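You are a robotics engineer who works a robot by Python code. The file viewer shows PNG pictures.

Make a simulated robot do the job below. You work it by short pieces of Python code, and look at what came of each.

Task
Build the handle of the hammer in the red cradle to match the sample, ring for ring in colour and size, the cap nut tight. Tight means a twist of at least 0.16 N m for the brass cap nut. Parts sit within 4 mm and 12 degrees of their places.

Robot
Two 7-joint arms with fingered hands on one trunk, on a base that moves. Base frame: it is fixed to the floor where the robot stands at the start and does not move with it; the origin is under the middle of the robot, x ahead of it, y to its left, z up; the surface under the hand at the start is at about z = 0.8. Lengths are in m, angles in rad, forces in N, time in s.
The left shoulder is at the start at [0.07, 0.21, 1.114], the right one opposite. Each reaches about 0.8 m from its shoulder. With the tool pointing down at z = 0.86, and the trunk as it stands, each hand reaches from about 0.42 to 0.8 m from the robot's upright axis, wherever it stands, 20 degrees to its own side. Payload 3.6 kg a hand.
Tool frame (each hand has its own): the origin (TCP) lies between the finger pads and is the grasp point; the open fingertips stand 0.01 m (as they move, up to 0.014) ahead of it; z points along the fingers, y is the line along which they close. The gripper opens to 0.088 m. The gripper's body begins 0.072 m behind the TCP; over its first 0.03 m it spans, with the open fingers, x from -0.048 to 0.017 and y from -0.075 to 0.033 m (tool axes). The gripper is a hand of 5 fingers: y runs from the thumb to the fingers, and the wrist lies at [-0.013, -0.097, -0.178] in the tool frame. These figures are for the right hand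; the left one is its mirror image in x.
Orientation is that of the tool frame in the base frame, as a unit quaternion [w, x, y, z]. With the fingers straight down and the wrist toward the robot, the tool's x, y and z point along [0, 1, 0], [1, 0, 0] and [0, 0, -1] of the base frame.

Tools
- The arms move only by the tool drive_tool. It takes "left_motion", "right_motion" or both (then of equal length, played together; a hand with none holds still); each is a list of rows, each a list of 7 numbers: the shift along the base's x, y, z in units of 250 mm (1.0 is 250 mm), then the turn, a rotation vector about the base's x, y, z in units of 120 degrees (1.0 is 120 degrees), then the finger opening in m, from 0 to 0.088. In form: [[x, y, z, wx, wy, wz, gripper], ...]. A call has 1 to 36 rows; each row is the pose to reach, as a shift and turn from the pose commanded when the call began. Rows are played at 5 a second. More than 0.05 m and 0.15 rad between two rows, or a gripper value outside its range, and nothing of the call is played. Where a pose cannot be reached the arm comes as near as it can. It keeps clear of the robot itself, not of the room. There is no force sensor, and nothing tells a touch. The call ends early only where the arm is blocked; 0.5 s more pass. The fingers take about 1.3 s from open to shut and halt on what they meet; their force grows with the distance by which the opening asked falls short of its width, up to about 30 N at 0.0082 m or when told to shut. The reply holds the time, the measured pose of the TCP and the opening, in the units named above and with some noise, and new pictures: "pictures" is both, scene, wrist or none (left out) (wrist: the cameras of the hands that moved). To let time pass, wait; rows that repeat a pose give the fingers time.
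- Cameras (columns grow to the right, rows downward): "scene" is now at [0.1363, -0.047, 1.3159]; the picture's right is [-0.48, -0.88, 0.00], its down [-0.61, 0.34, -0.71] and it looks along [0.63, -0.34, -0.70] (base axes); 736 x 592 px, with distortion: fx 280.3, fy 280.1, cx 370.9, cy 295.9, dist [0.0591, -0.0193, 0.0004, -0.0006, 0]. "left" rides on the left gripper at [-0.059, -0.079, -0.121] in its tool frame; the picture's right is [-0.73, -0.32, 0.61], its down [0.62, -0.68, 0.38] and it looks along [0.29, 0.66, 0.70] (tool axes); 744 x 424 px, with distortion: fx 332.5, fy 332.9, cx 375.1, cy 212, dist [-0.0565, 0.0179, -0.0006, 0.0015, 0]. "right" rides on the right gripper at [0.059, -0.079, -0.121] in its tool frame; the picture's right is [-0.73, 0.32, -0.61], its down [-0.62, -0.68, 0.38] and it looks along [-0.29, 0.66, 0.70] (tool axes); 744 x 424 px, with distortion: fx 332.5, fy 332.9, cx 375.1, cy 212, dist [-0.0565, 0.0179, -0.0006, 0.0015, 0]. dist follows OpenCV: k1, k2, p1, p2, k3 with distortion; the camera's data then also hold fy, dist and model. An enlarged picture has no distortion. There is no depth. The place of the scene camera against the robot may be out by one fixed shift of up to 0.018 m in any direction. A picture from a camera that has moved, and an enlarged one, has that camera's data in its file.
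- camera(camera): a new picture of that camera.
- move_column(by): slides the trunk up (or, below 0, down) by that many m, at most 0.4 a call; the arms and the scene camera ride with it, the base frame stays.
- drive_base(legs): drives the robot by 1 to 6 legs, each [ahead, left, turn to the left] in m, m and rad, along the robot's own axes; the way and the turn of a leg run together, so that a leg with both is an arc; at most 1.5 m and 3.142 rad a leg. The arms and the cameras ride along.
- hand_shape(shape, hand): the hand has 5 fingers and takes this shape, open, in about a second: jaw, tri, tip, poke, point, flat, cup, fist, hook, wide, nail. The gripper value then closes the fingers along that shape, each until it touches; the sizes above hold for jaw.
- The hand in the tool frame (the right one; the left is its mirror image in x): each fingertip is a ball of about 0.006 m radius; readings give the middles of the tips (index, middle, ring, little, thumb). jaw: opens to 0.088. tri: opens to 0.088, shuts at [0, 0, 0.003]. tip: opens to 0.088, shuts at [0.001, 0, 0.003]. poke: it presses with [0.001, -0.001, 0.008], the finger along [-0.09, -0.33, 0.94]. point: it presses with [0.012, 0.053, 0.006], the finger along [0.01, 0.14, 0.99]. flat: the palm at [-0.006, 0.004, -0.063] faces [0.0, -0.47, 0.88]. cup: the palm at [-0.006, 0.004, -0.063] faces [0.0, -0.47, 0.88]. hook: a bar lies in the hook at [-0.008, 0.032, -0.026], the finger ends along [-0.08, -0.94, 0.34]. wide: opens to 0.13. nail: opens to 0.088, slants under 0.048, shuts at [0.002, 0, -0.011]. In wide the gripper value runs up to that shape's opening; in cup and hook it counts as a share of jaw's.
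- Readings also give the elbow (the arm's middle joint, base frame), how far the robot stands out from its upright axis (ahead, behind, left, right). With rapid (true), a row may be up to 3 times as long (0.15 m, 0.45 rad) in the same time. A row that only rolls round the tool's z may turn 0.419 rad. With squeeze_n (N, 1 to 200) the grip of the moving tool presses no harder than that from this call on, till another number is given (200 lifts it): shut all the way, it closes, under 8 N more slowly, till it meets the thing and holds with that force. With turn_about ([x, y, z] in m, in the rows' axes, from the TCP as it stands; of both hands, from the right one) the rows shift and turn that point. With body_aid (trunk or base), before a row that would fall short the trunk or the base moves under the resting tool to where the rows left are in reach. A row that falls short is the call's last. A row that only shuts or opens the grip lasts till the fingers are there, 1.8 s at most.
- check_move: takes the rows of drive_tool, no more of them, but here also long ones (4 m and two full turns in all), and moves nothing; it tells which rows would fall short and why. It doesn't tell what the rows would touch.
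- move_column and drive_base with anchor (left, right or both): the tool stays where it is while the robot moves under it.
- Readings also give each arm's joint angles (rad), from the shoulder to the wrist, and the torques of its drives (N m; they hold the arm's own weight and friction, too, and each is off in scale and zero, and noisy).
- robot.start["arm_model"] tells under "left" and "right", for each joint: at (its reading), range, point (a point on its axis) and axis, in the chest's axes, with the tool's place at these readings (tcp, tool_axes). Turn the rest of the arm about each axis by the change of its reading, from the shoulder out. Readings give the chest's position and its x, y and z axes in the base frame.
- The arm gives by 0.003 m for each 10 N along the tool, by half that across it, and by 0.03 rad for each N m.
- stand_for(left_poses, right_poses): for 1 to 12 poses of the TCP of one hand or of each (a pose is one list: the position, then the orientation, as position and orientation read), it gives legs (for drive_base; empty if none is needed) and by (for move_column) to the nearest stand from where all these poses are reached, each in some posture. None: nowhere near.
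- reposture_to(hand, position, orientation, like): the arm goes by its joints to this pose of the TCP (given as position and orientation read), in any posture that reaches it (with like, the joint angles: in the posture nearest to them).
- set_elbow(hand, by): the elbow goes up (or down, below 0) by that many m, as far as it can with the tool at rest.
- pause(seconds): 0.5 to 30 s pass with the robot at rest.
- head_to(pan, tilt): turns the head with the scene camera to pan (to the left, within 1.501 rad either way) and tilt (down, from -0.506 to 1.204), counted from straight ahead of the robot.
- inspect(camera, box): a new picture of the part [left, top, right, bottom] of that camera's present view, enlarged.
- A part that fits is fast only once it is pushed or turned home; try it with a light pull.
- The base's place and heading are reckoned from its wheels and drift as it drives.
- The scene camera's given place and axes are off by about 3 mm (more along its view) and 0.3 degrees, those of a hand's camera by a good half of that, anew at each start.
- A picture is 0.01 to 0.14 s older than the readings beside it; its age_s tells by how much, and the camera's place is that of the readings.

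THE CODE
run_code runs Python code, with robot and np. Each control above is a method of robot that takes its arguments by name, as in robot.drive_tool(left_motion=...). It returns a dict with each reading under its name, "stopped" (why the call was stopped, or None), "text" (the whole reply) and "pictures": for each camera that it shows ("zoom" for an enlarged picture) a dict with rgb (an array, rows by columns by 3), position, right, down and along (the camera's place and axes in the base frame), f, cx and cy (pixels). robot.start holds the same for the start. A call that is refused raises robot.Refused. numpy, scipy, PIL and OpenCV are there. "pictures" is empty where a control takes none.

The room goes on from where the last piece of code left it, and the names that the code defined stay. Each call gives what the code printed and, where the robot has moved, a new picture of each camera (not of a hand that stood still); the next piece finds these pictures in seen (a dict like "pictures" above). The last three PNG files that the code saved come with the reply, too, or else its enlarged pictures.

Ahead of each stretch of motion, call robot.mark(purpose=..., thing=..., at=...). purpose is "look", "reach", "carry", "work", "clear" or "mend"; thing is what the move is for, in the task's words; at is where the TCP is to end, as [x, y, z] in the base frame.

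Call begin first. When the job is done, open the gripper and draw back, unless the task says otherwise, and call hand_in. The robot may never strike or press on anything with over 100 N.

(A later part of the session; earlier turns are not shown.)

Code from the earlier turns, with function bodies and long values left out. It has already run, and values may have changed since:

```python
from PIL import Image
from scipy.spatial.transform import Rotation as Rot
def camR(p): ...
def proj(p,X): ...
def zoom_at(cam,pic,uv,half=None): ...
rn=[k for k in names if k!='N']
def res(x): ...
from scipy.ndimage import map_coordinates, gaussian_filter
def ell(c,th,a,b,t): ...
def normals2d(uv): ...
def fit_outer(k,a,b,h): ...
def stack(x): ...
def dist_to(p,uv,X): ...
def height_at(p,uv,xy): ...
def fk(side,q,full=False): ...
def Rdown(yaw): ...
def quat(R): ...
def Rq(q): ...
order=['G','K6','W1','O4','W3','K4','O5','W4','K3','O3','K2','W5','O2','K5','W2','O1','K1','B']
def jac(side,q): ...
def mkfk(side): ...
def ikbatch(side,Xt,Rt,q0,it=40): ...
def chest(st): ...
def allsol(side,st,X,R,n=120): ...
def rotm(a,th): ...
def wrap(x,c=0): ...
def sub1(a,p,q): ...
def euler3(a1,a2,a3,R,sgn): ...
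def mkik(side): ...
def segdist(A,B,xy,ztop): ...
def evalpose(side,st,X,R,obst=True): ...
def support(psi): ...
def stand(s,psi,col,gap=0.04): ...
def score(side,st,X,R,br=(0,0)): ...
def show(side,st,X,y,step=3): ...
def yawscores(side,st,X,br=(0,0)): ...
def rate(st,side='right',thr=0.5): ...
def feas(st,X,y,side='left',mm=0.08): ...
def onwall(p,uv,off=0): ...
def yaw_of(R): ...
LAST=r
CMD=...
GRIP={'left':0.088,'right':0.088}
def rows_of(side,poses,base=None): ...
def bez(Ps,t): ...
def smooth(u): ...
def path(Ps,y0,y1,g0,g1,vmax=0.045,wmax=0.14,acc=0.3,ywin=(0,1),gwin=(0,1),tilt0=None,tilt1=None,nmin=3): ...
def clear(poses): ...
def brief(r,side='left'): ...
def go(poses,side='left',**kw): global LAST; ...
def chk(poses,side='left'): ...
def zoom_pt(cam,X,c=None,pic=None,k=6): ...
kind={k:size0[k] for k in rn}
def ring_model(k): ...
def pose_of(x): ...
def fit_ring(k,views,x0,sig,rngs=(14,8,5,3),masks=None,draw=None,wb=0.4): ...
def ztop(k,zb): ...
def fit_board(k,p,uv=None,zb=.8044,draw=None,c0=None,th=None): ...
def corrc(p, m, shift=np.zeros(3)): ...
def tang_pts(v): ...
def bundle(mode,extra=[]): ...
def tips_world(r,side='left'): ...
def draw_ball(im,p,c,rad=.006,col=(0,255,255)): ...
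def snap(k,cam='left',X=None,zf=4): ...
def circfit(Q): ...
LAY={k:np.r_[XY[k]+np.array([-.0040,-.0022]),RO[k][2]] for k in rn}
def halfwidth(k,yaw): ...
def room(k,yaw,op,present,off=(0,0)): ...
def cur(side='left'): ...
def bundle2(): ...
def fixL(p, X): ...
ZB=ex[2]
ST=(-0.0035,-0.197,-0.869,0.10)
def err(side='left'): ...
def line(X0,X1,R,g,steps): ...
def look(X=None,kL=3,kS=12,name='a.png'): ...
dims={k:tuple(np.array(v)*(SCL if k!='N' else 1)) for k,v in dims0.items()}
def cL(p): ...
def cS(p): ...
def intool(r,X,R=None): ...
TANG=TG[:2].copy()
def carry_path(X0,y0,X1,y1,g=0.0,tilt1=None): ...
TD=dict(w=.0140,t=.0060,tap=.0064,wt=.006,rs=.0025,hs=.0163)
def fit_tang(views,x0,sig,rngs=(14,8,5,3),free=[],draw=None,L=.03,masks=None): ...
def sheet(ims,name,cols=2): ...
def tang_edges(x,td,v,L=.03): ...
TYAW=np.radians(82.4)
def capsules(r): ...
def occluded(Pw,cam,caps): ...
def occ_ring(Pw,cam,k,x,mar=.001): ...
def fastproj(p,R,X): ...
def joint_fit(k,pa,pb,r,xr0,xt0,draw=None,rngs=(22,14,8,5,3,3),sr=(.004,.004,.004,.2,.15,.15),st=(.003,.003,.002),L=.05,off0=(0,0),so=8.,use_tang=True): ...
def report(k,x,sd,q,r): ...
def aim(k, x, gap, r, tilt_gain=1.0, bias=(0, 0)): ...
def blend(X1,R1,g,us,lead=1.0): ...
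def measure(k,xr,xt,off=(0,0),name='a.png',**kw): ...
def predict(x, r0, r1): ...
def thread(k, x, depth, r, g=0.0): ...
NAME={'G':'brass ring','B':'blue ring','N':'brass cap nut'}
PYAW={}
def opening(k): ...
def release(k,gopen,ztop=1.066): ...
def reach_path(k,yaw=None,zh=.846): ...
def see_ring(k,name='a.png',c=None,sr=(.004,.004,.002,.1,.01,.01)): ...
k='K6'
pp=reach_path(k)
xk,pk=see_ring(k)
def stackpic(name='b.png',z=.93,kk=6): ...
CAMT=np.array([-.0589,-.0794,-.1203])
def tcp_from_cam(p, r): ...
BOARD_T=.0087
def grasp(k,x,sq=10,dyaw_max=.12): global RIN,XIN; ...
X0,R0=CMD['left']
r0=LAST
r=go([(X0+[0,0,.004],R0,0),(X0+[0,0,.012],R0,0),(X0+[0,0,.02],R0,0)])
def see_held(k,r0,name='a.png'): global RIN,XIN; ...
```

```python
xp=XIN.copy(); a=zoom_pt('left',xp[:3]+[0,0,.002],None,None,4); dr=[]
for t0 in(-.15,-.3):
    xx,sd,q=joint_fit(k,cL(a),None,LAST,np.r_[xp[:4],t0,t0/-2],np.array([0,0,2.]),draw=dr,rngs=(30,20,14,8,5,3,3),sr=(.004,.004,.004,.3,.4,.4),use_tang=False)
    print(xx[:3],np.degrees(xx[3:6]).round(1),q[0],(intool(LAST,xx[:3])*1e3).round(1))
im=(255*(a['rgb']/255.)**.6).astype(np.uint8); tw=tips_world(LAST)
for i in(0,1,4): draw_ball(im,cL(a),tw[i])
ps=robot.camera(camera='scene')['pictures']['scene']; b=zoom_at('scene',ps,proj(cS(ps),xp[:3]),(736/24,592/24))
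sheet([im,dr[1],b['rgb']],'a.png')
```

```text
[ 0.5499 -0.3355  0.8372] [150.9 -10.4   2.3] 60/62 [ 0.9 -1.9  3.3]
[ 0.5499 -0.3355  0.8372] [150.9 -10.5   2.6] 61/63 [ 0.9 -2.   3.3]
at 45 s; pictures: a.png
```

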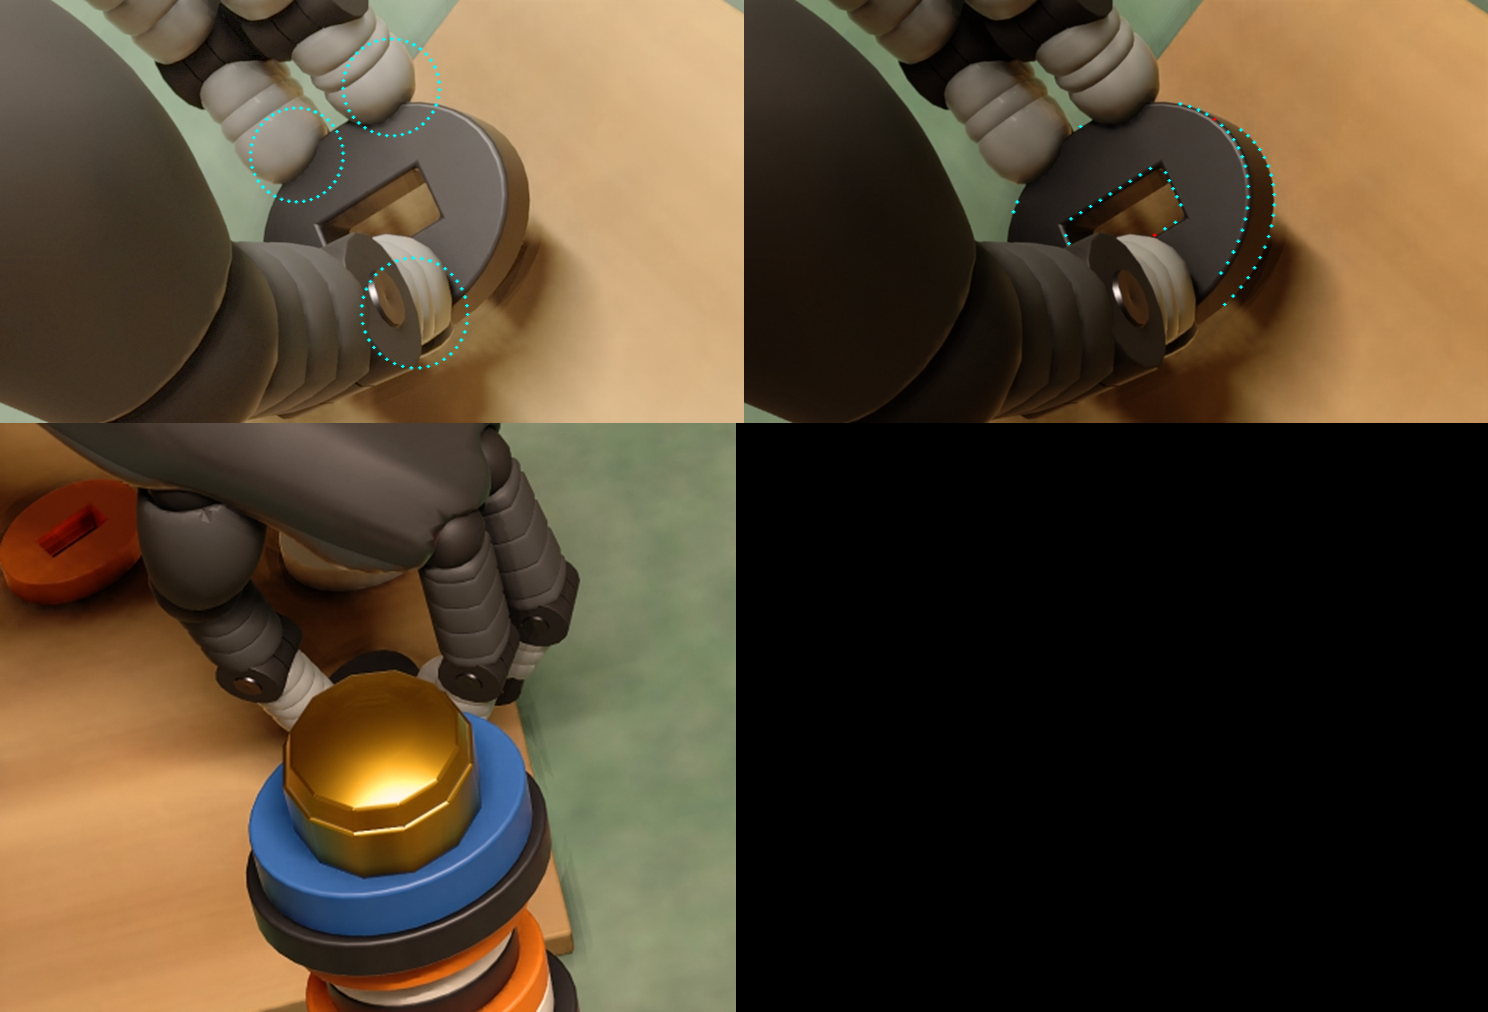

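```python
robot.mark(purpose='mend',thing=NAME[k],at=[*map(float,LAY[k][:2]),0.817])
X0,R0=CMD['left']; e=err(); zc=lambda z: np.r_[X0[:2]+[.001,0],z-e[2]]
pp=[(zc(.833),R0,0),(zc(.826),R0,0),(zc(.822),R0,0),(zc(.822),R0,.037),(zc(.819),R0,.037),(zc(.8168),R0,.037)]
r=go(pp); print(r['left_fingertips'],r['left_joint torques'])
xk,pk=see_ring(k,sr=(.004,.004,.002,.2,.01,.01))
a,b=look(name='b.png')
```

```text
t 47.1 stop None pos [0.5504, -0.3366, 0.8179] err mm [ 0.9 -0.9  0.2] rot err [-0.003   0.0048  0.0025] yaw -115.1 gap 0.0383
   q [1.223, 1.197, -1.829, 1.506, 2.253, -0.646, -1.34] elbow [0.493, -0.0344, 1.1596] chest [-0.0024, -0.197, 1.2124]
[[-0.0067, 0.0233, 0.0033], [0.0079, 0.0238, 0.003], [0.0206, -0.0062, -0.0465], [0.0302, -0.0069, -0.0524], [0.0002, -0.0251, 0.0021]] [10.34, 2.33, 5.71, 0.74, 0.74, 0.14, -0.38]
K6 seen [ 0.5481 -0.3364  0.8216] vs plan mm [-1.3  0.5  2.2] dyaw 33.0 tilt [-0.1  0.1] 50/92 in tool [-2.2  0.8 -3.7]
at 47 s; pictures: scene, left, a.png, b.png
```

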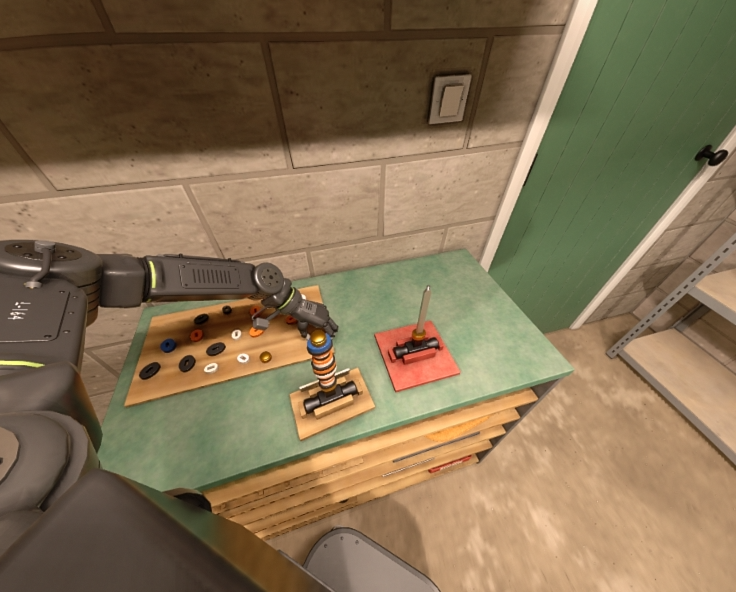

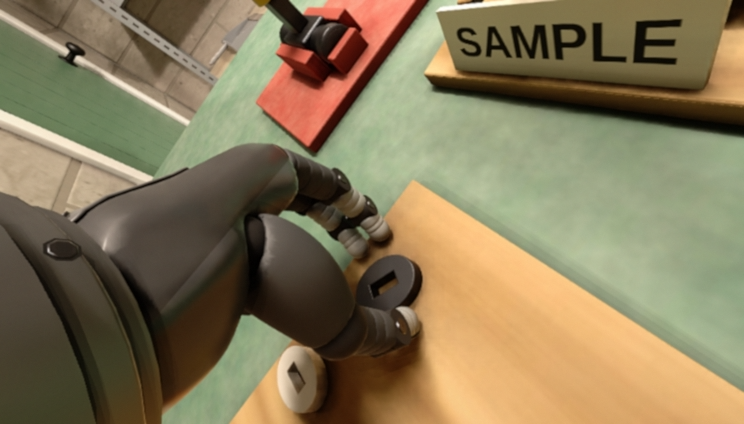

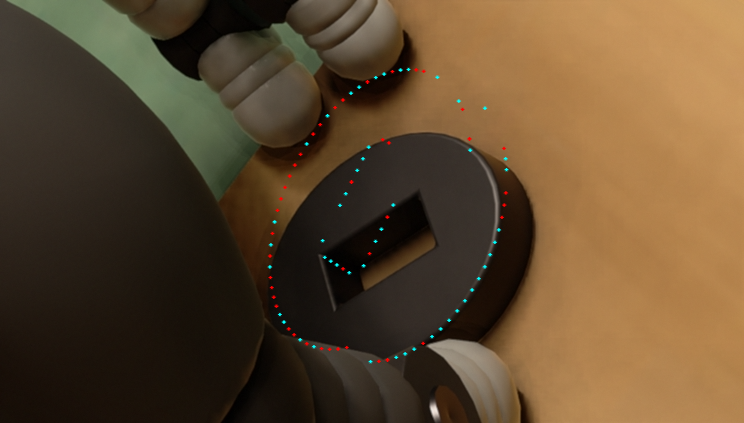

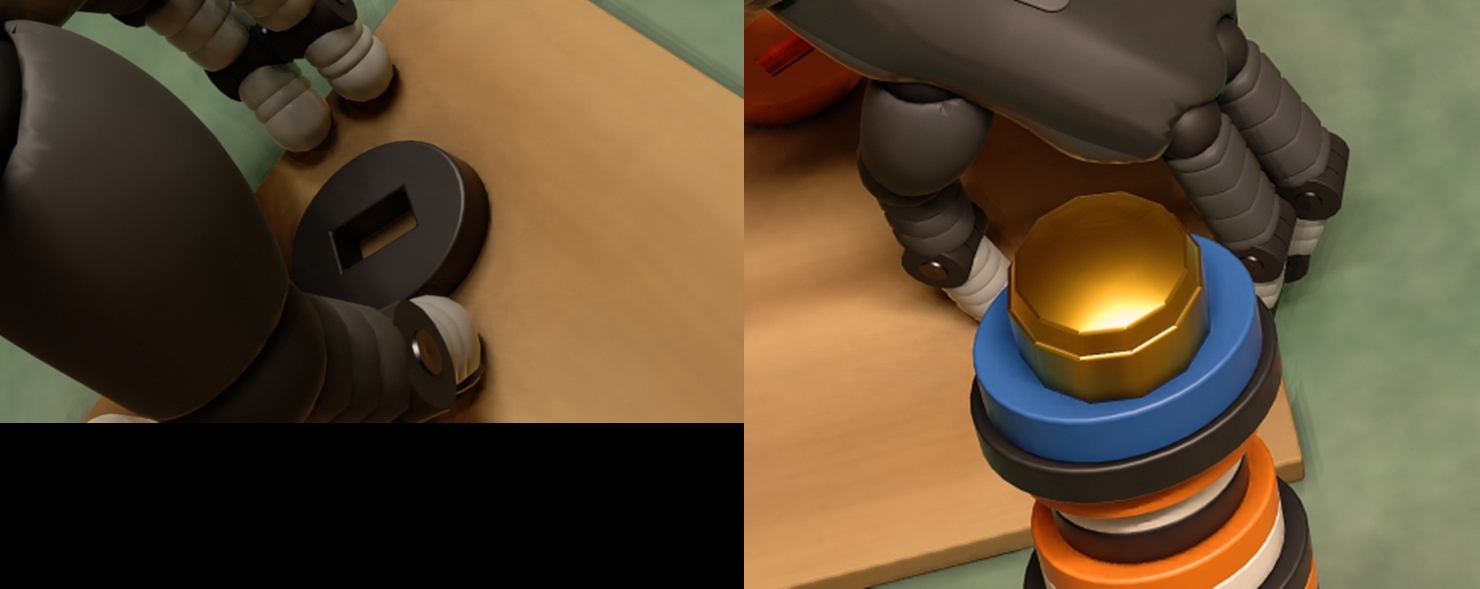

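```python
def coarse(k,p,r,x0,dxy=.008,dth=.2,dz=0.):
    m=ring_model(k); img=gaussian_filter(np.sqrt(p['rgb'].astype(float))*16,(3,3,0)); gy_,gx_=np.gradient(img,axis=(0,1)); Rc=camR(p); caps=capsules(r); H,W=img.shape[:2]
    best=(-1,None); g=np.arange(-dxy,dxy+1e-6,.0005); D=np.array([[a,b,0] for a in g for b in g])
    for th in np.arange(-dth,dth+1e-6,.05):
        x=np.array(x0,float); x[3]+=th; c,R=pose_of(x); Pw=m['P']@R.T+c; v=p['position']-Pw; f=np.sum((m['N']@R.T)*v,1)
        ok=((m['typ']!=1)|(f>0))&~occluded(Pw,p['position'],caps); Pw=Pw[ok]; d=fastproj(p,Rc,Pw+1e-4*(m['T']@R.T)[ok])-fastproj(p,Rc,Pw); n=np.c_[d[:,1],-d[:,0]]; n/=np.linalg.norm(n,axis=1)[:,None]
        uv=fastproj(p,Rc,(Pw[None]+D[:,None]).reshape(-1,3)).reshape(len(D),-1,2).round().astype(int); u=np.clip(uv[...,0],0,W-1); w=np.clip(uv[...,1],0,H-1)
        gn=np.linalg.norm(gx_[w,u]*n[None,:,0,None]+gy_[w,u]*n[None,:,1,None],axis=-1); gt=np.linalg.norm(gx_[w,u]*n[None,:,1,None]-gy_[w,u]*n[None,:,0,None],axis=-1)
        s=np.sqrt(np.maximum(gn-gt,0)).mean(1); j=np.argmax(s)
        if s[j]>best[0]: x[:3]+=D[j]; best=(s[j],x)
    return best[1]
def see_ring(k,name='a.png',c=None,sr=(.004,.004,.002,.1,.01,.01)):
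    c=np.r_[LAY[k][:2],ztop(k,ZB)] if c is None else c
    a=zoom_pt('left',c,None,None,4); dr=[]; x0=coarse(k,cL(a),LAST,np.r_[c,LAY[k][2],0,0])
    x,sd,q=joint_fit(k,cL(a),None,LAST,x0,np.array([0,0,2.]),draw=dr,rngs=(12,8,5,3,3),sr=sr,use_tang=False)
    print(k,'seen',x[:3],'vs plan mm',((x[:3]-c)*1e3).round(1),'dyaw %.1f'%np.degrees(x[3]-LAY[k][2]),'tilt',np.degrees(x[4:6]).round(1),q[0],'in tool',(intool(LAST,x[:3])*1e3).round(1))
    Image.fromarray(dr[0]).save(name); return x[:6],cL(a)
def see_held(k,name='a.png'):
    global XIN,RIN
    xp=predict(XIN,RIN,LAST); a=zoom_pt('left',xp[:3],None,None,4); dr=[]; x0=coarse(k,cL(a),LAST,xp,.005)
    xx,sd,q=joint_fit(k,cL(a),None,LAST,x0,np.array([0,0,2.]),draw=dr,rngs=(20,14,10,8,5,3,3),sr=(.003,.003,.002,.15,.2,.2),use_tang=False)
    print(k,'held',xx[:3],'moved mm',((xx[:3]-xp[:3])*1e3).round(1),'dyaw %.1f'%np.degrees(xx[3]-xp[3]),'tilt',np.degrees(xx[4:6]).round(1),q[0],'in tool',(intool(LAST,xx[:3])*1e3).round(1))
    Image.fromarray(dr[0]).save(name); XIN=xx[:6]; RIN=LAST
xk,pk=see_ring(k)
```

```text
K6 seen [ 0.5521 -0.3347  0.8175] vs plan mm [ 2.7  2.2 -1.9] dyaw -3.7 tilt [ 0.  -0.1] 104/109 in tool [ 0.8 -2.5  0.4]
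at 47 s; pictures: a.png
```

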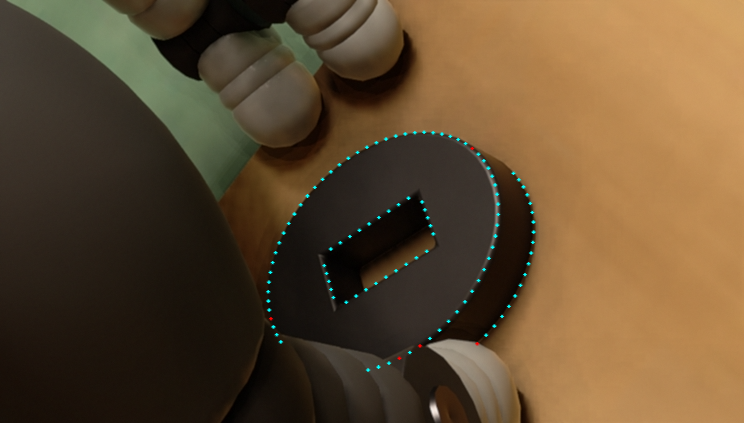

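```python
X0,R0=CMD['left']
r=go([(X0,R0,0.0)],squeeze_n=5); print(r['left_fingertips'],r['left_joint torques'])
XIN=xk.copy(); XIN[:3]+=Rq(r['left_orientation'])@[0,.002,0]; RIN=r; see_held(k,'b.png')
robot.mark(purpose='carry',thing=NAME[k],at=[*map(float,TANG),1.0])
r=go([(X0+[0,0,.005],R0,0),(X0+[0,0,.013],R0,0),(X0+[0,0,.021],R0,0)]); print(r['left_fingertips'],r['left_joint torques'])
see_held(k)
```

```text
t 48.0 stop None pos [0.5482, -0.337, 0.8181] err mm [-1.3 -1.3  0.4] rot err [-0.0065  0.0076  0.0025] yaw -115.1 gap 0.0252
   q [1.223, 1.197, -1.829, 1.506, 2.255, -0.646, -1.34] elbow [0.4962, -0.0368, 1.1612] chest [-0.0028, -0.1973, 1.2124]
[[-0.0077, 0.0177, 0.0043], [0.0079, 0.0167, 0.0027], [0.0206, -0.0062, -0.0465], [0.0312, -0.0074, -0.0523], [0.0002, -0.0209, 0.0014]] [9.1, 3.82, 4.43, 0.56, 0.35, -0.16, -0.48]
K6 held [ 0.5525 -0.3396  0.8175] moved mm [ 1.2 -3.1 -0. ] dyaw 4.2 tilt [-0.1 -0.8] 78/81 in tool [5.  0.5 0.6]
t 49.2 stop None pos [0.5502, -0.3372, 0.8365] err mm [ 0.7 -1.5 -2.2] rot err [-0.0006  0.0063  0.0025] yaw -115.1 gap 0.0212
   q [1.267, 1.23, -1.826, 1.552, 2.211, -0.675, -1.281] elbow [0.494, -0.0251, 1.1686] chest [-0.0022, -0.197, 1.2123]
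[[-0.0073, 0.0124, 0.0042], [0.0069, 0.0153, 0.0034], [0.0213, -0.0064, -0.05], [0.0292, -0.0061, -0.0554], [0.0002, -0.0209, 0.0014]] [11.79, 3.05, 6.51, 1.33, 0.85, 0.08, -0.37]
K6 held [ 0.5522 -0.3357  0.8362] moved mm [-2.2  4.1  0.3] dyaw -1.6 tilt [0.3 1.2] 80/82 in tool [ 1.2 -2.2  0.3]
at 49 s; pictures: scene, left, b.png, a.png
```

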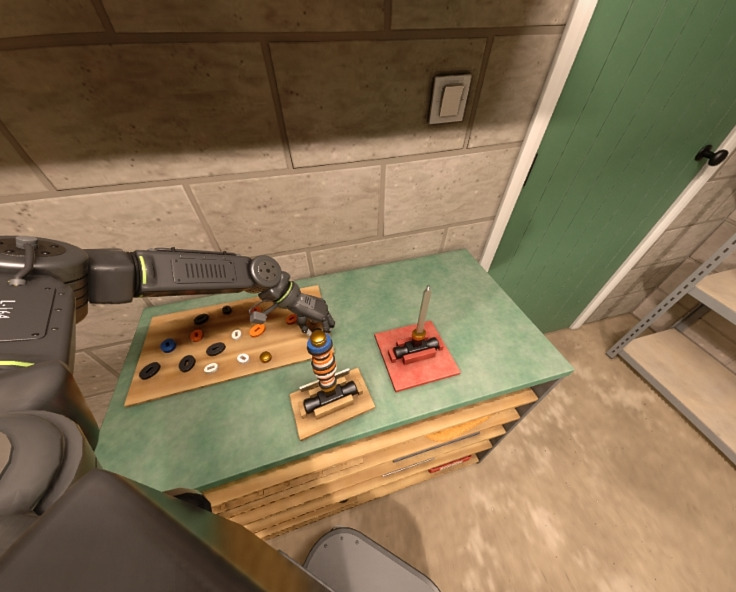

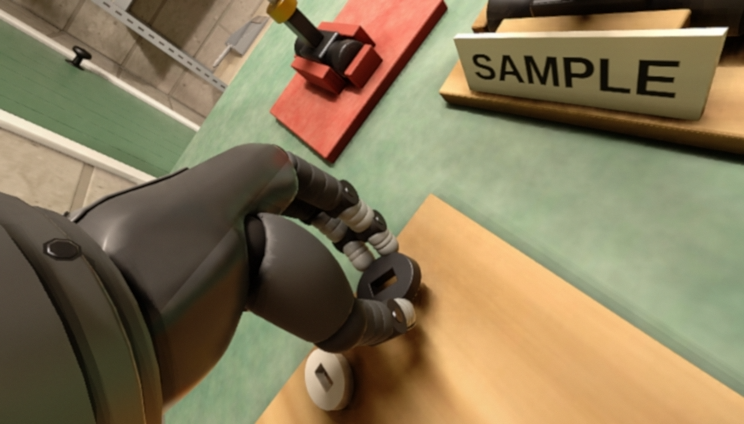

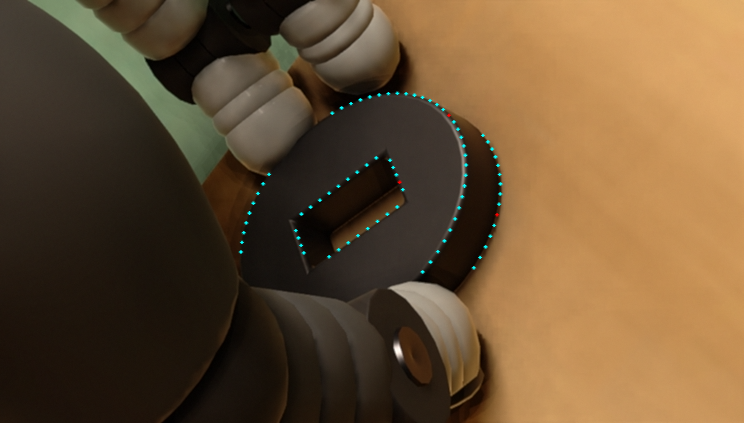

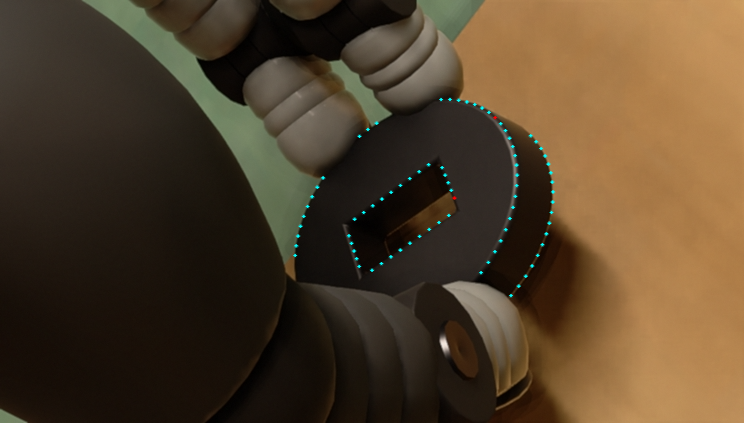

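```python
XT=np.array([.4184,-.5400,1.0223]); TANG=XT[:2].copy(); ERRT=np.array([0.,0,-.001]); SOFF=np.array([-4.,1.])
def carry(k,gap=.010,lifted=False,near=-8):
    X0,y0=cur(); R0=CMD['left'][1]; h=dims[kind[k]][2]
    Rm=Rq(RIN['left_orientation']); ct=intool(RIN,XIN[:3]) if lifted else np.array([0,-.001,.0004])
    d=TYAW-XIN[3]; y1=y0+d; y1=np.radians(near)+wrap(2*(y1-np.radians(near)))/2
    X1=XT+[0,0,TD['hs']+gap+h]-Rdown(y1)@ct-ERRT
    tl=Rot.from_matrix(Rdown(y0).T@R0).as_rotvec(); pp=[]
    Xa=X0
    if not lifted:
        Xa=X0+[0,0,.013]; pp=[(X0+[0,0,.005],R0,0),(Xa,R0,0)]
    mid=np.r_[X1[:2]+[.075,.06],X1[2]+.07]
    Xb=X1+[0,0,.006]
    pp+=path([Xa,Xa+[0,0,.13],mid,Xb+[.0,.0,.06],Xb+[0,0,.025],Xb],y0,y1,0,0,ywin=(.04,.9),acc=.33,tilt0=tl)+[(X1,Rdown(y1),0)]
    c=chk(pp+[(X1-[0,0,.06],pp[-1][1],0)]); print('carry',len(pp),'yaw %.1f'%np.degrees(y1),clear(pp[:-4]),c)
    return pp,c
pp,c=carry(k,lifted=True)
if c.startswith('every'):
    r=go(pp); print(r['left_fingertips'])
    xj=measure(k,predict(XIN,RIN,LAST),XT,SOFF,st=(.003,.003,.0015))
```

```text
carry 20 yaw -5.6 [0.042 0.051] every row is in reach
t 54.3 stop None pos [0.4215, -0.542, 1.0573] err mm [ 1.  -0.6 -0.5] rot err [ 0.0015  0.0013 -0.0078] yaw -6.0 gap 0.018
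   q [2.222, 0.237, -2.316, 1.778, 1.548, -1.281, 2.155] elbow [0.4033, -0.2758, 1.3844] chest [-0.0034, -0.1976, 1.2141]
[[-0.0066, 0.0131, 0.0046], [0.0071, 0.0153, 0.0045], [0.0205, -0.0037, -0.0526], [0.0314, -0.0048, -0.0574], [0.0002, -0.0195, 0.0036]]
K6 bottom-tang: long -0.44 narrow -0.27 mm, over stud top 12.3 mm; dyaw -0.9 tilt [-2.2  4.1] sd [0.15 0.1  0.2 ] ['71/80', '53/53', '68/80', '79/80']
   tang [ 0.4195 -0.5401  1.0216] scene off [-0.4  1.2] ring in tool [ 1.6 -2.  -0.7]
at 54 s; pictures: scene, left, a.png
```

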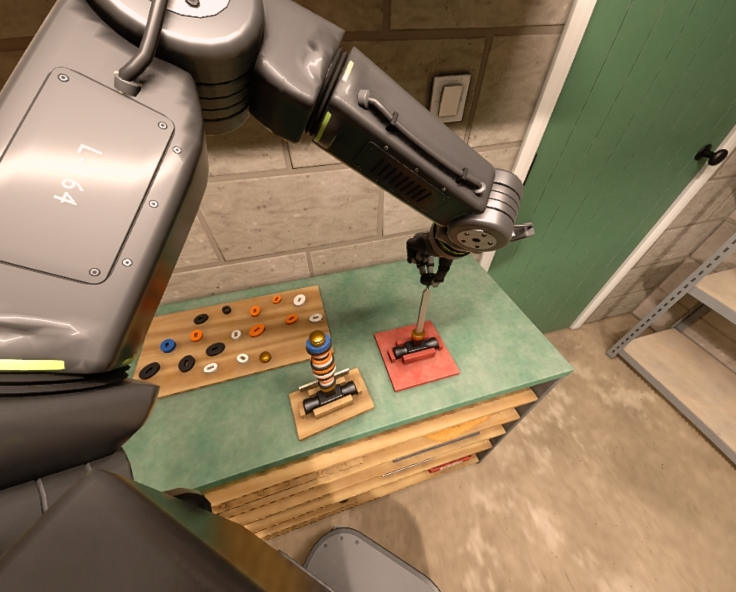

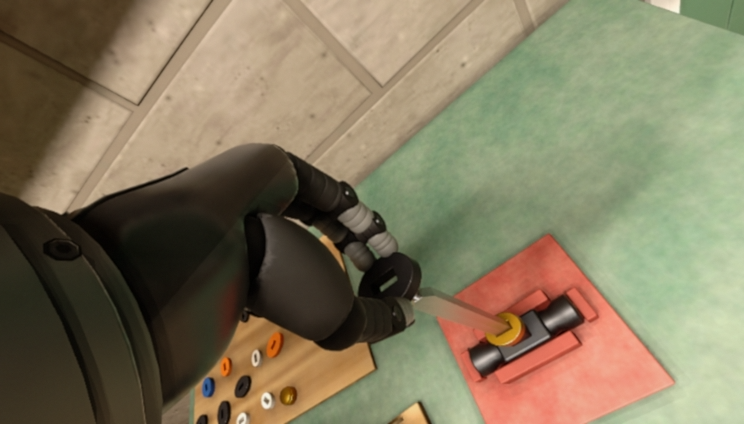

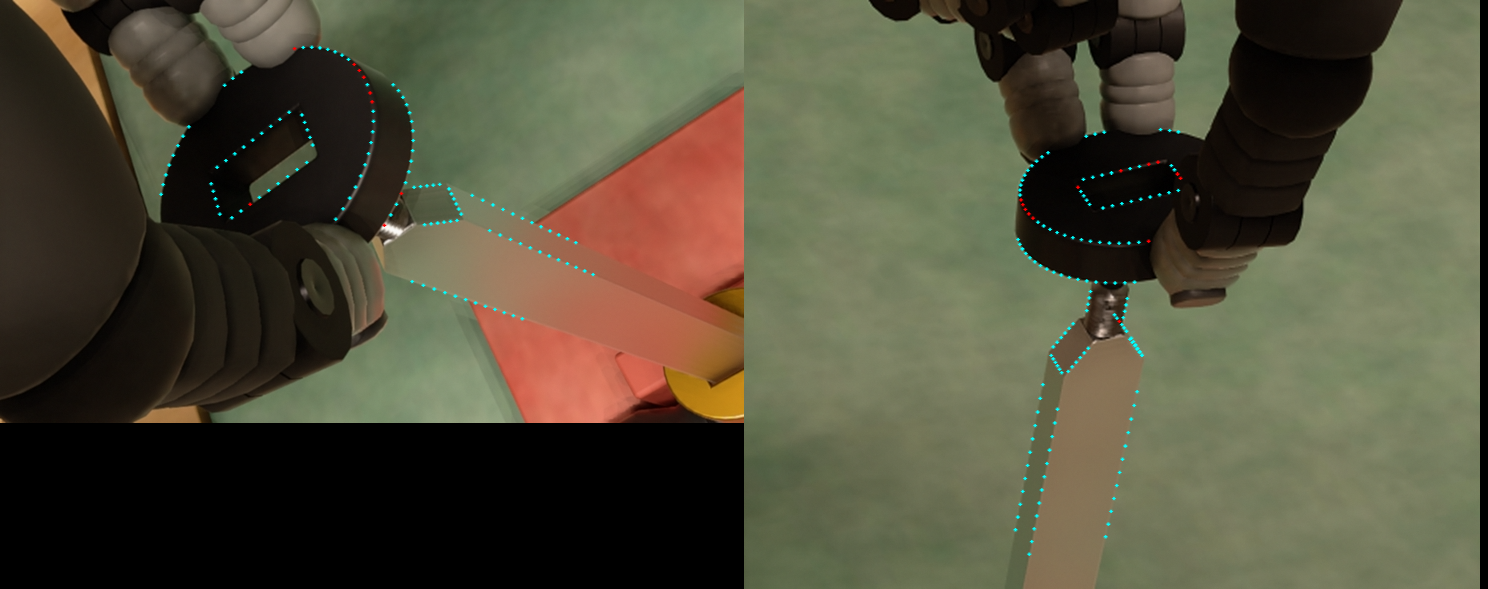

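```python
def thread(k,x,depth,r,g=0.0):
    tl=np.degrees(np.linalg.norm(x[4:6])); gain=0 if tl<5 else (tl-4)/tl
    X1,R1=aim(k,x,0.0,r,gain); gap=CMD['left'][0][2]-X1[2]; pp=[]
    zs=[]; z=gap
    while z>.0045: z=max(z-.005,.002); zs.append(z)
    if not zs: z=min(gap,.002); zs=[z]
    for s in [.003,.004,.005,.006,.007,.009,.011,.012,.012]:
        rest=depth+z
        if rest<1e-6: break
        z-=min(s,rest if rest<.005 else max(rest*.7,.003)); zs.append(z)
    if depth+z>1e-6: zs.append(-depth)
    return [(X1+[0,0,z],R1,g) for z in zs]
def on_tang(k,name='a.png'):
    # after threading: where is the ring, and is it on the tang's axis?
    xp=predict(xj,RJ,LAST); a=zoom_pt('left',xp[:3],None,None,3); ps=robot.camera(camera='scene')['pictures']['scene']; b=zoom_at('scene',ps,proj(cS(ps),xp[:3]+[0,0,.01]),(736/20,592/20))
    dr=[]; x,sd,q=joint_fit(k,cL(a),cS(b),LAST,xp,xj[6:9],draw=dr,off0=xj[9:],st=(.0015,.0015,.001),L=.02,rngs=(14,8,5,3,3)); report(k,x,sd,q,LAST); sheet(dr,name); return x
RJ=LAST; pp=thread(k,xj,.050,LAST); print(len(pp))
robot.mark(purpose='carry',thing=NAME[k],at=list(map(float,pp[-1][0])))
r=go(pp); print(r['left_fingertips'],r['left_joint torques'],RJ['left_joint torques'])
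xo=on_tang(k)
```

```text
11
t 57.1 stop None pos [0.421, -0.5419, 0.9928] err mm [ 0.2 -0.9 -2.7] rot err [ 0.0028 -0.0001 -0.0055] yaw -4.9 gap 0.019
   q [2.087, 0.199, -2.361, 1.768, 1.438, -1.239, 2.283] elbow [0.4116, -0.299, 1.3464] chest [-0.0033, -0.1976, 1.2141]
[[-0.0069, 0.0127, 0.0039], [0.0081, 0.0139, 0.0033], [0.0205, -0.0037, -0.0526], [0.0314, -0.0048, -0.0574], [0.0002, -0.0195, 0.0036]] [16.26, 0.99, 4.73, -1.37, 0.15, -0.22, -0.34] [15.21, 0.88, 4.56, -1.7, 0.02, -0.15, -0.35]
K6 bottom-tang: long -0.12 narrow -0.80 mm, over stud top -51.6 mm; dyaw 0.6 tilt [-2.1  4. ] sd [0.19 0.12 0.3 ] ['64/75', '51/65', '67/80', '72/76']
   tang [ 0.4195 -0.5395  1.0218] scene off [2.5 0.3] ring in tool [ 2.5 -2.  -1.5]
at 57 s; pictures: scene, left, a.png
```

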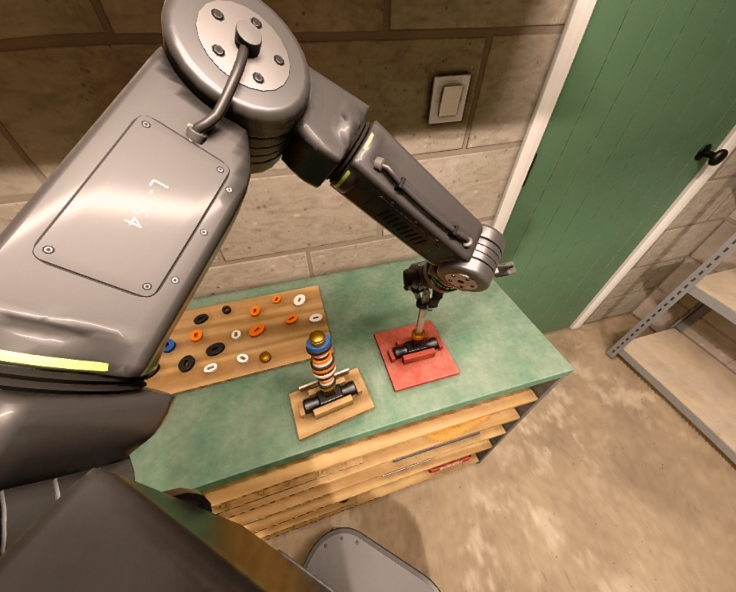

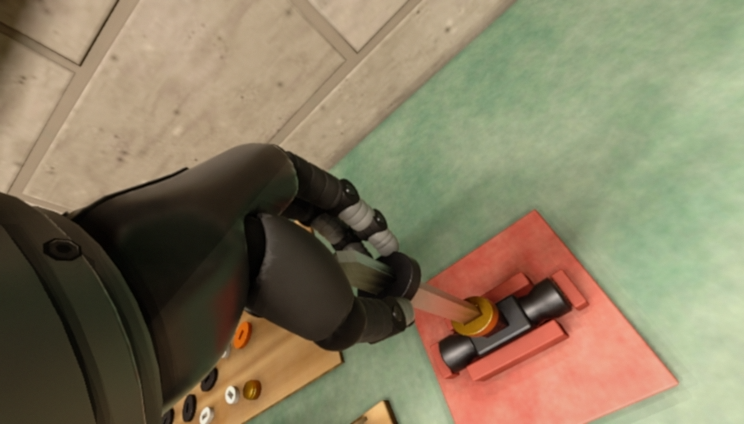

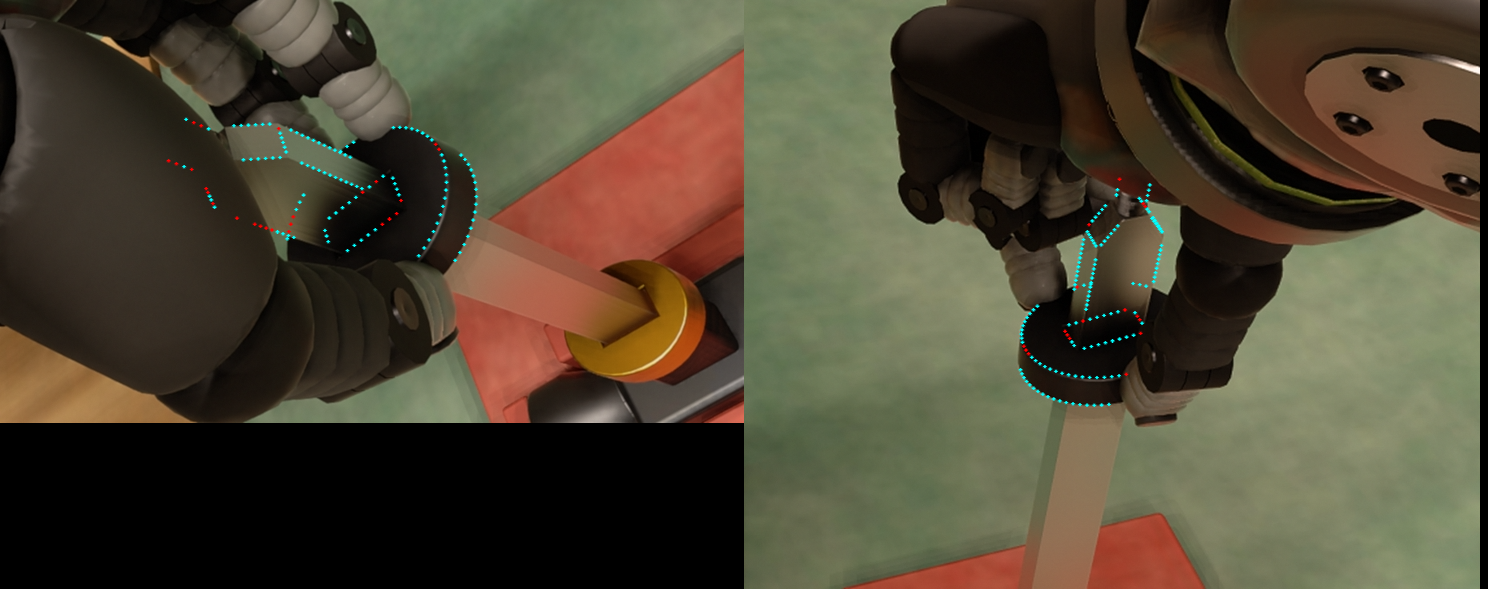

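```python
BOARD_T=.0065
def grasp(k,x,sq=5,dyaw_max=.15):
    global XIN,RIN
    h=dims[kind[k]][2]; X0,R0=CMD['left']; Xm=np.array(LAST['left_position'])
    pic=robot.camera(camera='left')['pictures']['left']; Xm=.25*Xm+.75*tcp_from_cam(pic,LAST)
    c=np.array(x[:3]); zc=.7*c[2]+.3*(ztop(k,ZB)-.0007); v=c-cL(pic)['position']; c=c+v*(zc-c[2])/v[2]
    tgt=np.r_[c[:2],c[2]-h+BOARD_T]; X1=X0+tgt-Xm
    dy=np.clip(wrap(2*(x[3]-np.pi/2-yaw_of(Rq(LAST['left_orientation']))))/2,-dyaw_max,dyaw_max); R1=Rot.from_rotvec([0,0,dy]).as_matrix()@R0
    pp=blend(X1,R1,GRIP['left'],[.3,.62,.85,1.0],1.5)+[(X1,R1,GRIP['left']),(X1,R1,0.0)]
    r=go(pp,squeeze_n=sq); print('   tips',r['left_fingertips'][:2],r['left_fingertips'][4],'tau',r['left_joint torques'])
    XIN=np.r_[c,x[3],0,0]; RIN=r; see_held(k)
    return r
def leave_and_reach(kprev,k,ztop_=1.062):
    r=release(kprev,opening(kprev),ztop_)
    pp=reach_path(k); c=chk(pp+[(pp[-1][0]-[0,0,.03],pp[-1][1],pp[-1][2])]); print('reach',k,len(pp),clear(pp),c)
    if not c.startswith('every'): return None
    robot.mark(purpose='reach',thing=NAME[k],at=[*map(float,LAY[k][:2]),0.819])
    r=go(pp); x,p=see_ring(k); stackpic(); return x
k='W1'; xk=leave_and_reach('K6',k)
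```

```text
t 59.8 stop None pos [0.4194, -0.5432, 1.0608] err mm [-1.4 -2.2 -1.2] rot err [ 0.0028 -0.0001 -0.0055] yaw -4.9 gap 0.0374
   q [2.224, 0.234, -2.311, 1.773, 1.562, -1.295, 2.162] elbow [0.4015, -0.2783, 1.381] chest [-0.0017, -0.1994, 1.2147]
reach W1 16 [0.062 0.02 ] left hand would fall short: row 8, 9, 10, 11, 12, 13, 14, 15, 16, 17 (row 8: joint 3, 6 at its end (1 is at the shoulder); short by 0.038 m and 0.017 rad; another posture of the arm reaches the last pose; with body_aid the robot looks for a place from which the rows are in reach)
at 60 s; pictures: scene, left
```

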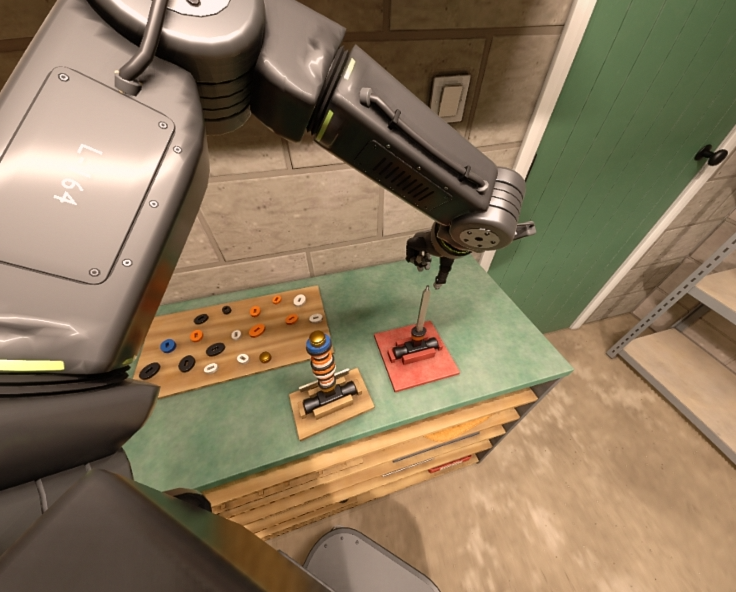

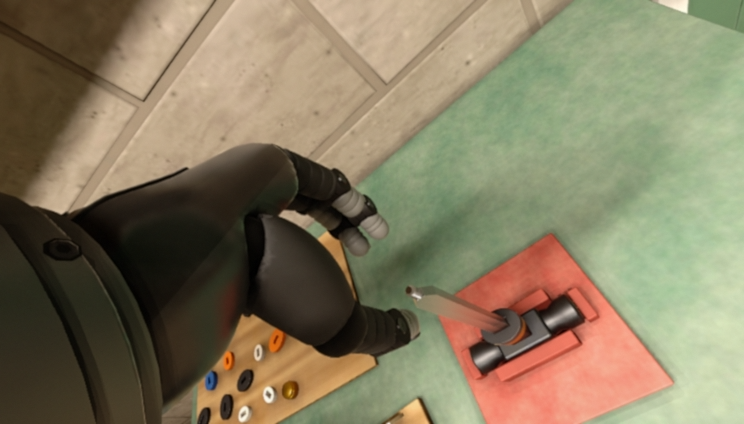

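```python
def path2(Ps,Ys,g0,g1,vmax=0.046,wmax=0.14,acc=0.35,tilt0=None):
    t=np.linspace(0,1,300); Xs=bez(Ps,t); ys=bez(np.array(Ys)[:,None],t)[:,0]
    s=np.r_[0,np.cumsum(np.linalg.norm(np.diff(Xs,axis=0),axis=1))]; u=s/s[-1]
    c=np.r_[0,np.cumsum(np.maximum(np.diff(s)/vmax,np.abs(np.diff(ys))/wmax)+1e-9)]; L=c[-1]; ta=1/acc
    T=L+ta if L>ta else 2*np.sqrt(L*ta); n=int(np.ceil(T)); tk=np.arange(1,n+1)*T/n; tb=min(ta,T/2); v=tb/ta
    ck=np.where(tk<tb,tk**2/(2*ta),np.where(tk>T-tb,L-(T-tk)**2/(2*ta),tb*tb/(2*ta)+v*(tk-tb))); out=[]
    for cc in ck:
        f=lambda a:np.interp(cc,c,a); w=f(u); tl=np.zeros(3) if tilt0 is None else np.array(tilt0)*(1-w)
        out.append((np.array([f(Xs[:,i]) for i in range(3)]),Rdown(f(ys))@Rot.from_rotvec(tl).as_matrix(),g0+(g1-g0)*w))
    return out
def margin(pp):
    ms=[];cl=[]
    for X,R,g in pp:
        o=evalpose('left',ST,X,R)
        if o is None: return -1,-1
        m=np.minimum(np.minimum(o['ms'][0],o['mw'][0]),o['m4']+.1); ms.append(m.max()); ok=m>min(0,m.max()-.01); cl.append(o['cl'][ok].min())
    return min(ms),min(cl)
def transit(Xb,yb,Xt,yt,to_tang,g0,g1,tilt0=None):
    # control polygon from the board (b) to the tang (t); reversed for the way back
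    C=[]
    for out in(0,.05,.10,.15):
        for dip in(0,15,30,45):
            for hz in(0,-.08):
                m1=np.r_[Xb[:2]*.6+Xt[:2]*.4+[out+.03,-.01],Xb[2]+.22+hz]; m2=np.r_[Xt[:2]+[.09+out*.6,.05],Xt[2]+.06]
                Ps=[Xb,Xb+[0,0,.09],m1,m2,Xt+([0,0,.07] if to_tang else [.035,.02,.03])]+([Xt+[0,0,.03]] if to_tang else [])+[Xt]
                n=len(Ps); w=np.array([0,0,.3,.7,1,1,1] if to_tang else [0,0,.3,.65,.9,1]); d=np.array([0,0,1.5,1.5,0,0,0] if to_tang else [0,0,1.5,1.5,.3,0])
                Ys=yb+(yt-yb)*w-np.radians(dip)*d
                if not to_tang: Ps=Ps[::-1]; Ys=Ys[::-1]
                pp=path2(Ps,Ys,g0,g1,tilt0=tilt0); C.append((len(pp)+dip*.03+out*8+(hz<0)*.1,pp,(out,dip,hz)))
    C.sort(key=lambda c:c[0]); mend=min(margin([C[0][1][0]])[0],margin([C[0][1][-1]])[0],.2)
    for need in(mend-.03,mend-.08,0.0):
        for cost,pp,tag in C:
            far=[p for p in pp if np.linalg.norm(p[0][:2]-Xt[:2])>.02]; cs=clear(far)
            if cs[0]<.035 or cs[1]<.012: continue
            m,cl=margin(pp)
            if m<need or cl<.02: continue
            last=pp[-1]; c=chk(pp+[(last[0]-[0,0,.06 if to_tang else .03],last[1],last[2])])
            if c.startswith('every'):
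                print('transit',len(pp),tag,'margin %.2f arm clear %.3f hand clear'%(m,cl),cs); return pp
    print('no path'); return None
def reach(k,yaw=None,zh=.845):
    X0,y0=cur(); y0=wrap(y0,-1.0); tl=Rot.from_matrix(Rdown(y0).T@CMD['left'][1]).as_rotvec()
    pp=transit(np.r_[LAY[k][:2],zh],np.radians(PYAW[k] if yaw is None else yaw),X0,y0,False,GRIP['left'],opening(k),tl)
    if pp is None: return None
    robot.mark(purpose='reach',thing=NAME[k],at=[*map(float,LAY[k][:2]),0.819])
    go(pp); x,p=see_ring(k); stackpic(); return x
def carry(k,gap=.009,near=-8):
    global xj,RJ
    X0,y0=cur(); y0=wrap(y0,-1.0); R0=CMD['left'][1]; h=dims[kind[k]][2]
    ct=CT.copy(); ct[2]+=.00787-h
    y1=np.radians(near)+wrap(2*(y0+TYAW-XIN[3]-np.radians(near)))/2
    X1=XT+[0,0,TD['hs']+gap+h]-Rdown(y1)@ct-ERRT
    Xa=X0+[0,0,.012]; pp=[(X0+[0,0,.005],R0,0),(Xa,R0,0)]
    tp=transit(Xa,y0,X1+[0,0,.003],y1,True,0,0)
    if tp is None: return None
    pp+=tp[:-1]+[(X1,Rdown(y1),0)]
    robot.mark(purpose='carry',thing=NAME[k],at=[*map(float,TANG),1.0])
    r=go(pp); print('   tips',r['left_fingertips'][:2],r['left_fingertips'][4])
    xp=predict(XIN,RIN,r); xp[:3]=np.array(r['left_position'])+Rq(r['left_orientation'])@ct
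    a=zoom_pt('left',xp[:3],None,None,4); xp=coarse(k,cL(a),r,xp,.005)
    xj=measure(k,xp,XT,SOFF,st=(.002,.002,.0012),sr=(.003,.003,.002,.15,.2,.2)); RJ=r
    return xj
CT=np.array([.0008,-.0015,-.0002]); XT=np.array([.4195,-.5399,1.0217]); ERRT=np.array([.001,-.0006,-.0005]); SOFF=np.array([0,1.])
xk=reach(k)
```

```text
transit 16 (0.05, 30, -0.08) margin 0.15 arm clear 0.112 hand clear [0.067 0.029]
t 64.4 stop None pos [0.5733, -0.0924, 0.8426] err mm [ 1.  -0.3 -2.4] rot err [-0.0014 -0.0043 -0.0037] yaw 0.7 gap 0.0329
   q [1.585, 1.897, -2.313, 2.15, 0.314, -0.944, 1.756] elbow [0.3769, 0.1374, 1.19] chest [-0.0032, -0.1962, 1.2146]
W1 seen [ 0.574  -0.0899  0.8184] vs plan mm [ 1.7  2.1 -1. ] dyaw 0.3 tilt [0.1 0. ] 86/111 in tool [ 2.5  0.6 24.2]
at 64 s; pictures: scene, left, a.png, b.png
```

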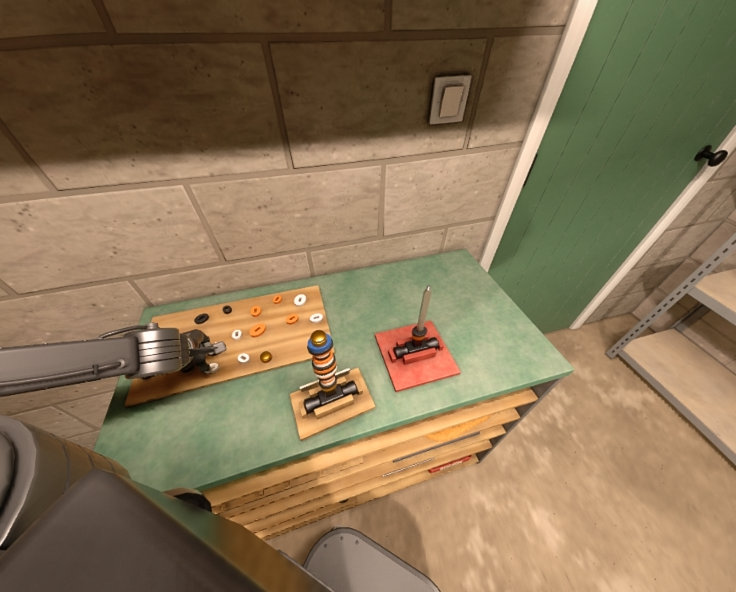

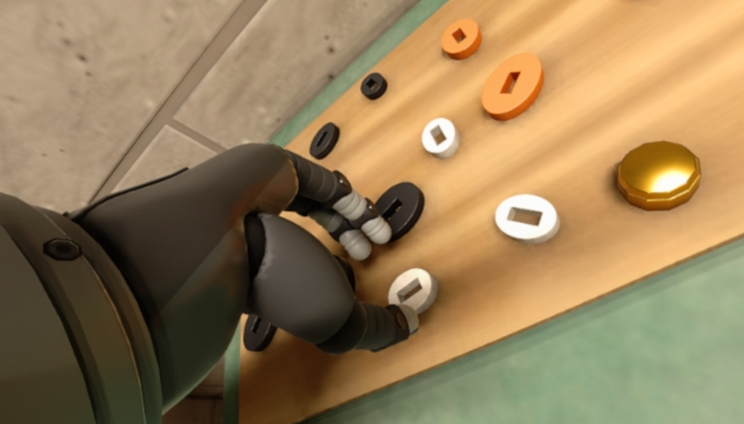

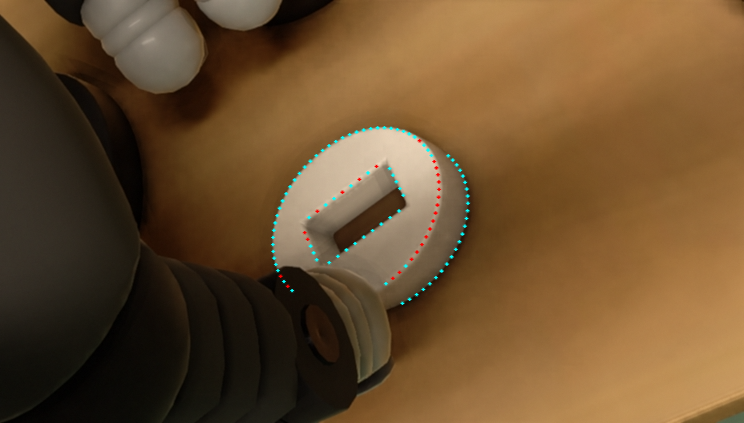

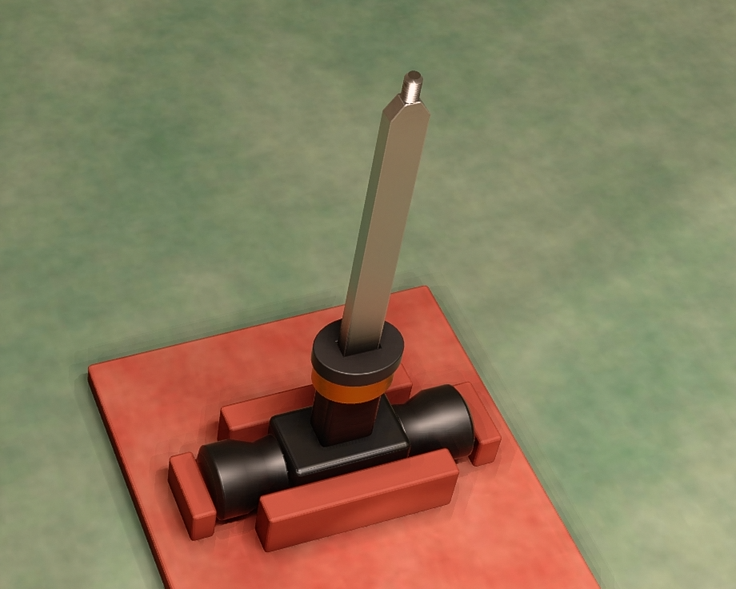

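```python
r=grasp(k,xk)
a,b=look(name='b.png')
```

```text
t 66.6 stop None pos [0.5737, -0.091, 0.8187] err mm [ 0.9 -1.8  0.3] rot err [-0.0014 -0.0043 -0.0035] yaw 1.3 gap 0.0152
   q [1.457, 1.787, -2.313, 2.086, 0.225, -0.901, 1.948] elbow [0.4029, 0.1162, 1.1984] chest [-0.0034, -0.1957, 1.2151]
   tips [[-0.0082, 0.0122, 0.0032], [0.0067, 0.0135, 0.0037]] [-0.0001, -0.017, 0.0032] tau [2.06, 0.43, 4.0, 1.45, 0.47, 0.05, -0.4]
W1 held [ 0.5749 -0.089   0.8175] moved mm [ 0.9  1.  -1. ] dyaw 2.5 tilt [ 1.9 -0.9] 59/66 in tool [2.  1.2 1.2]
at 67 s; pictures: scene, left, a.png, b.png
```

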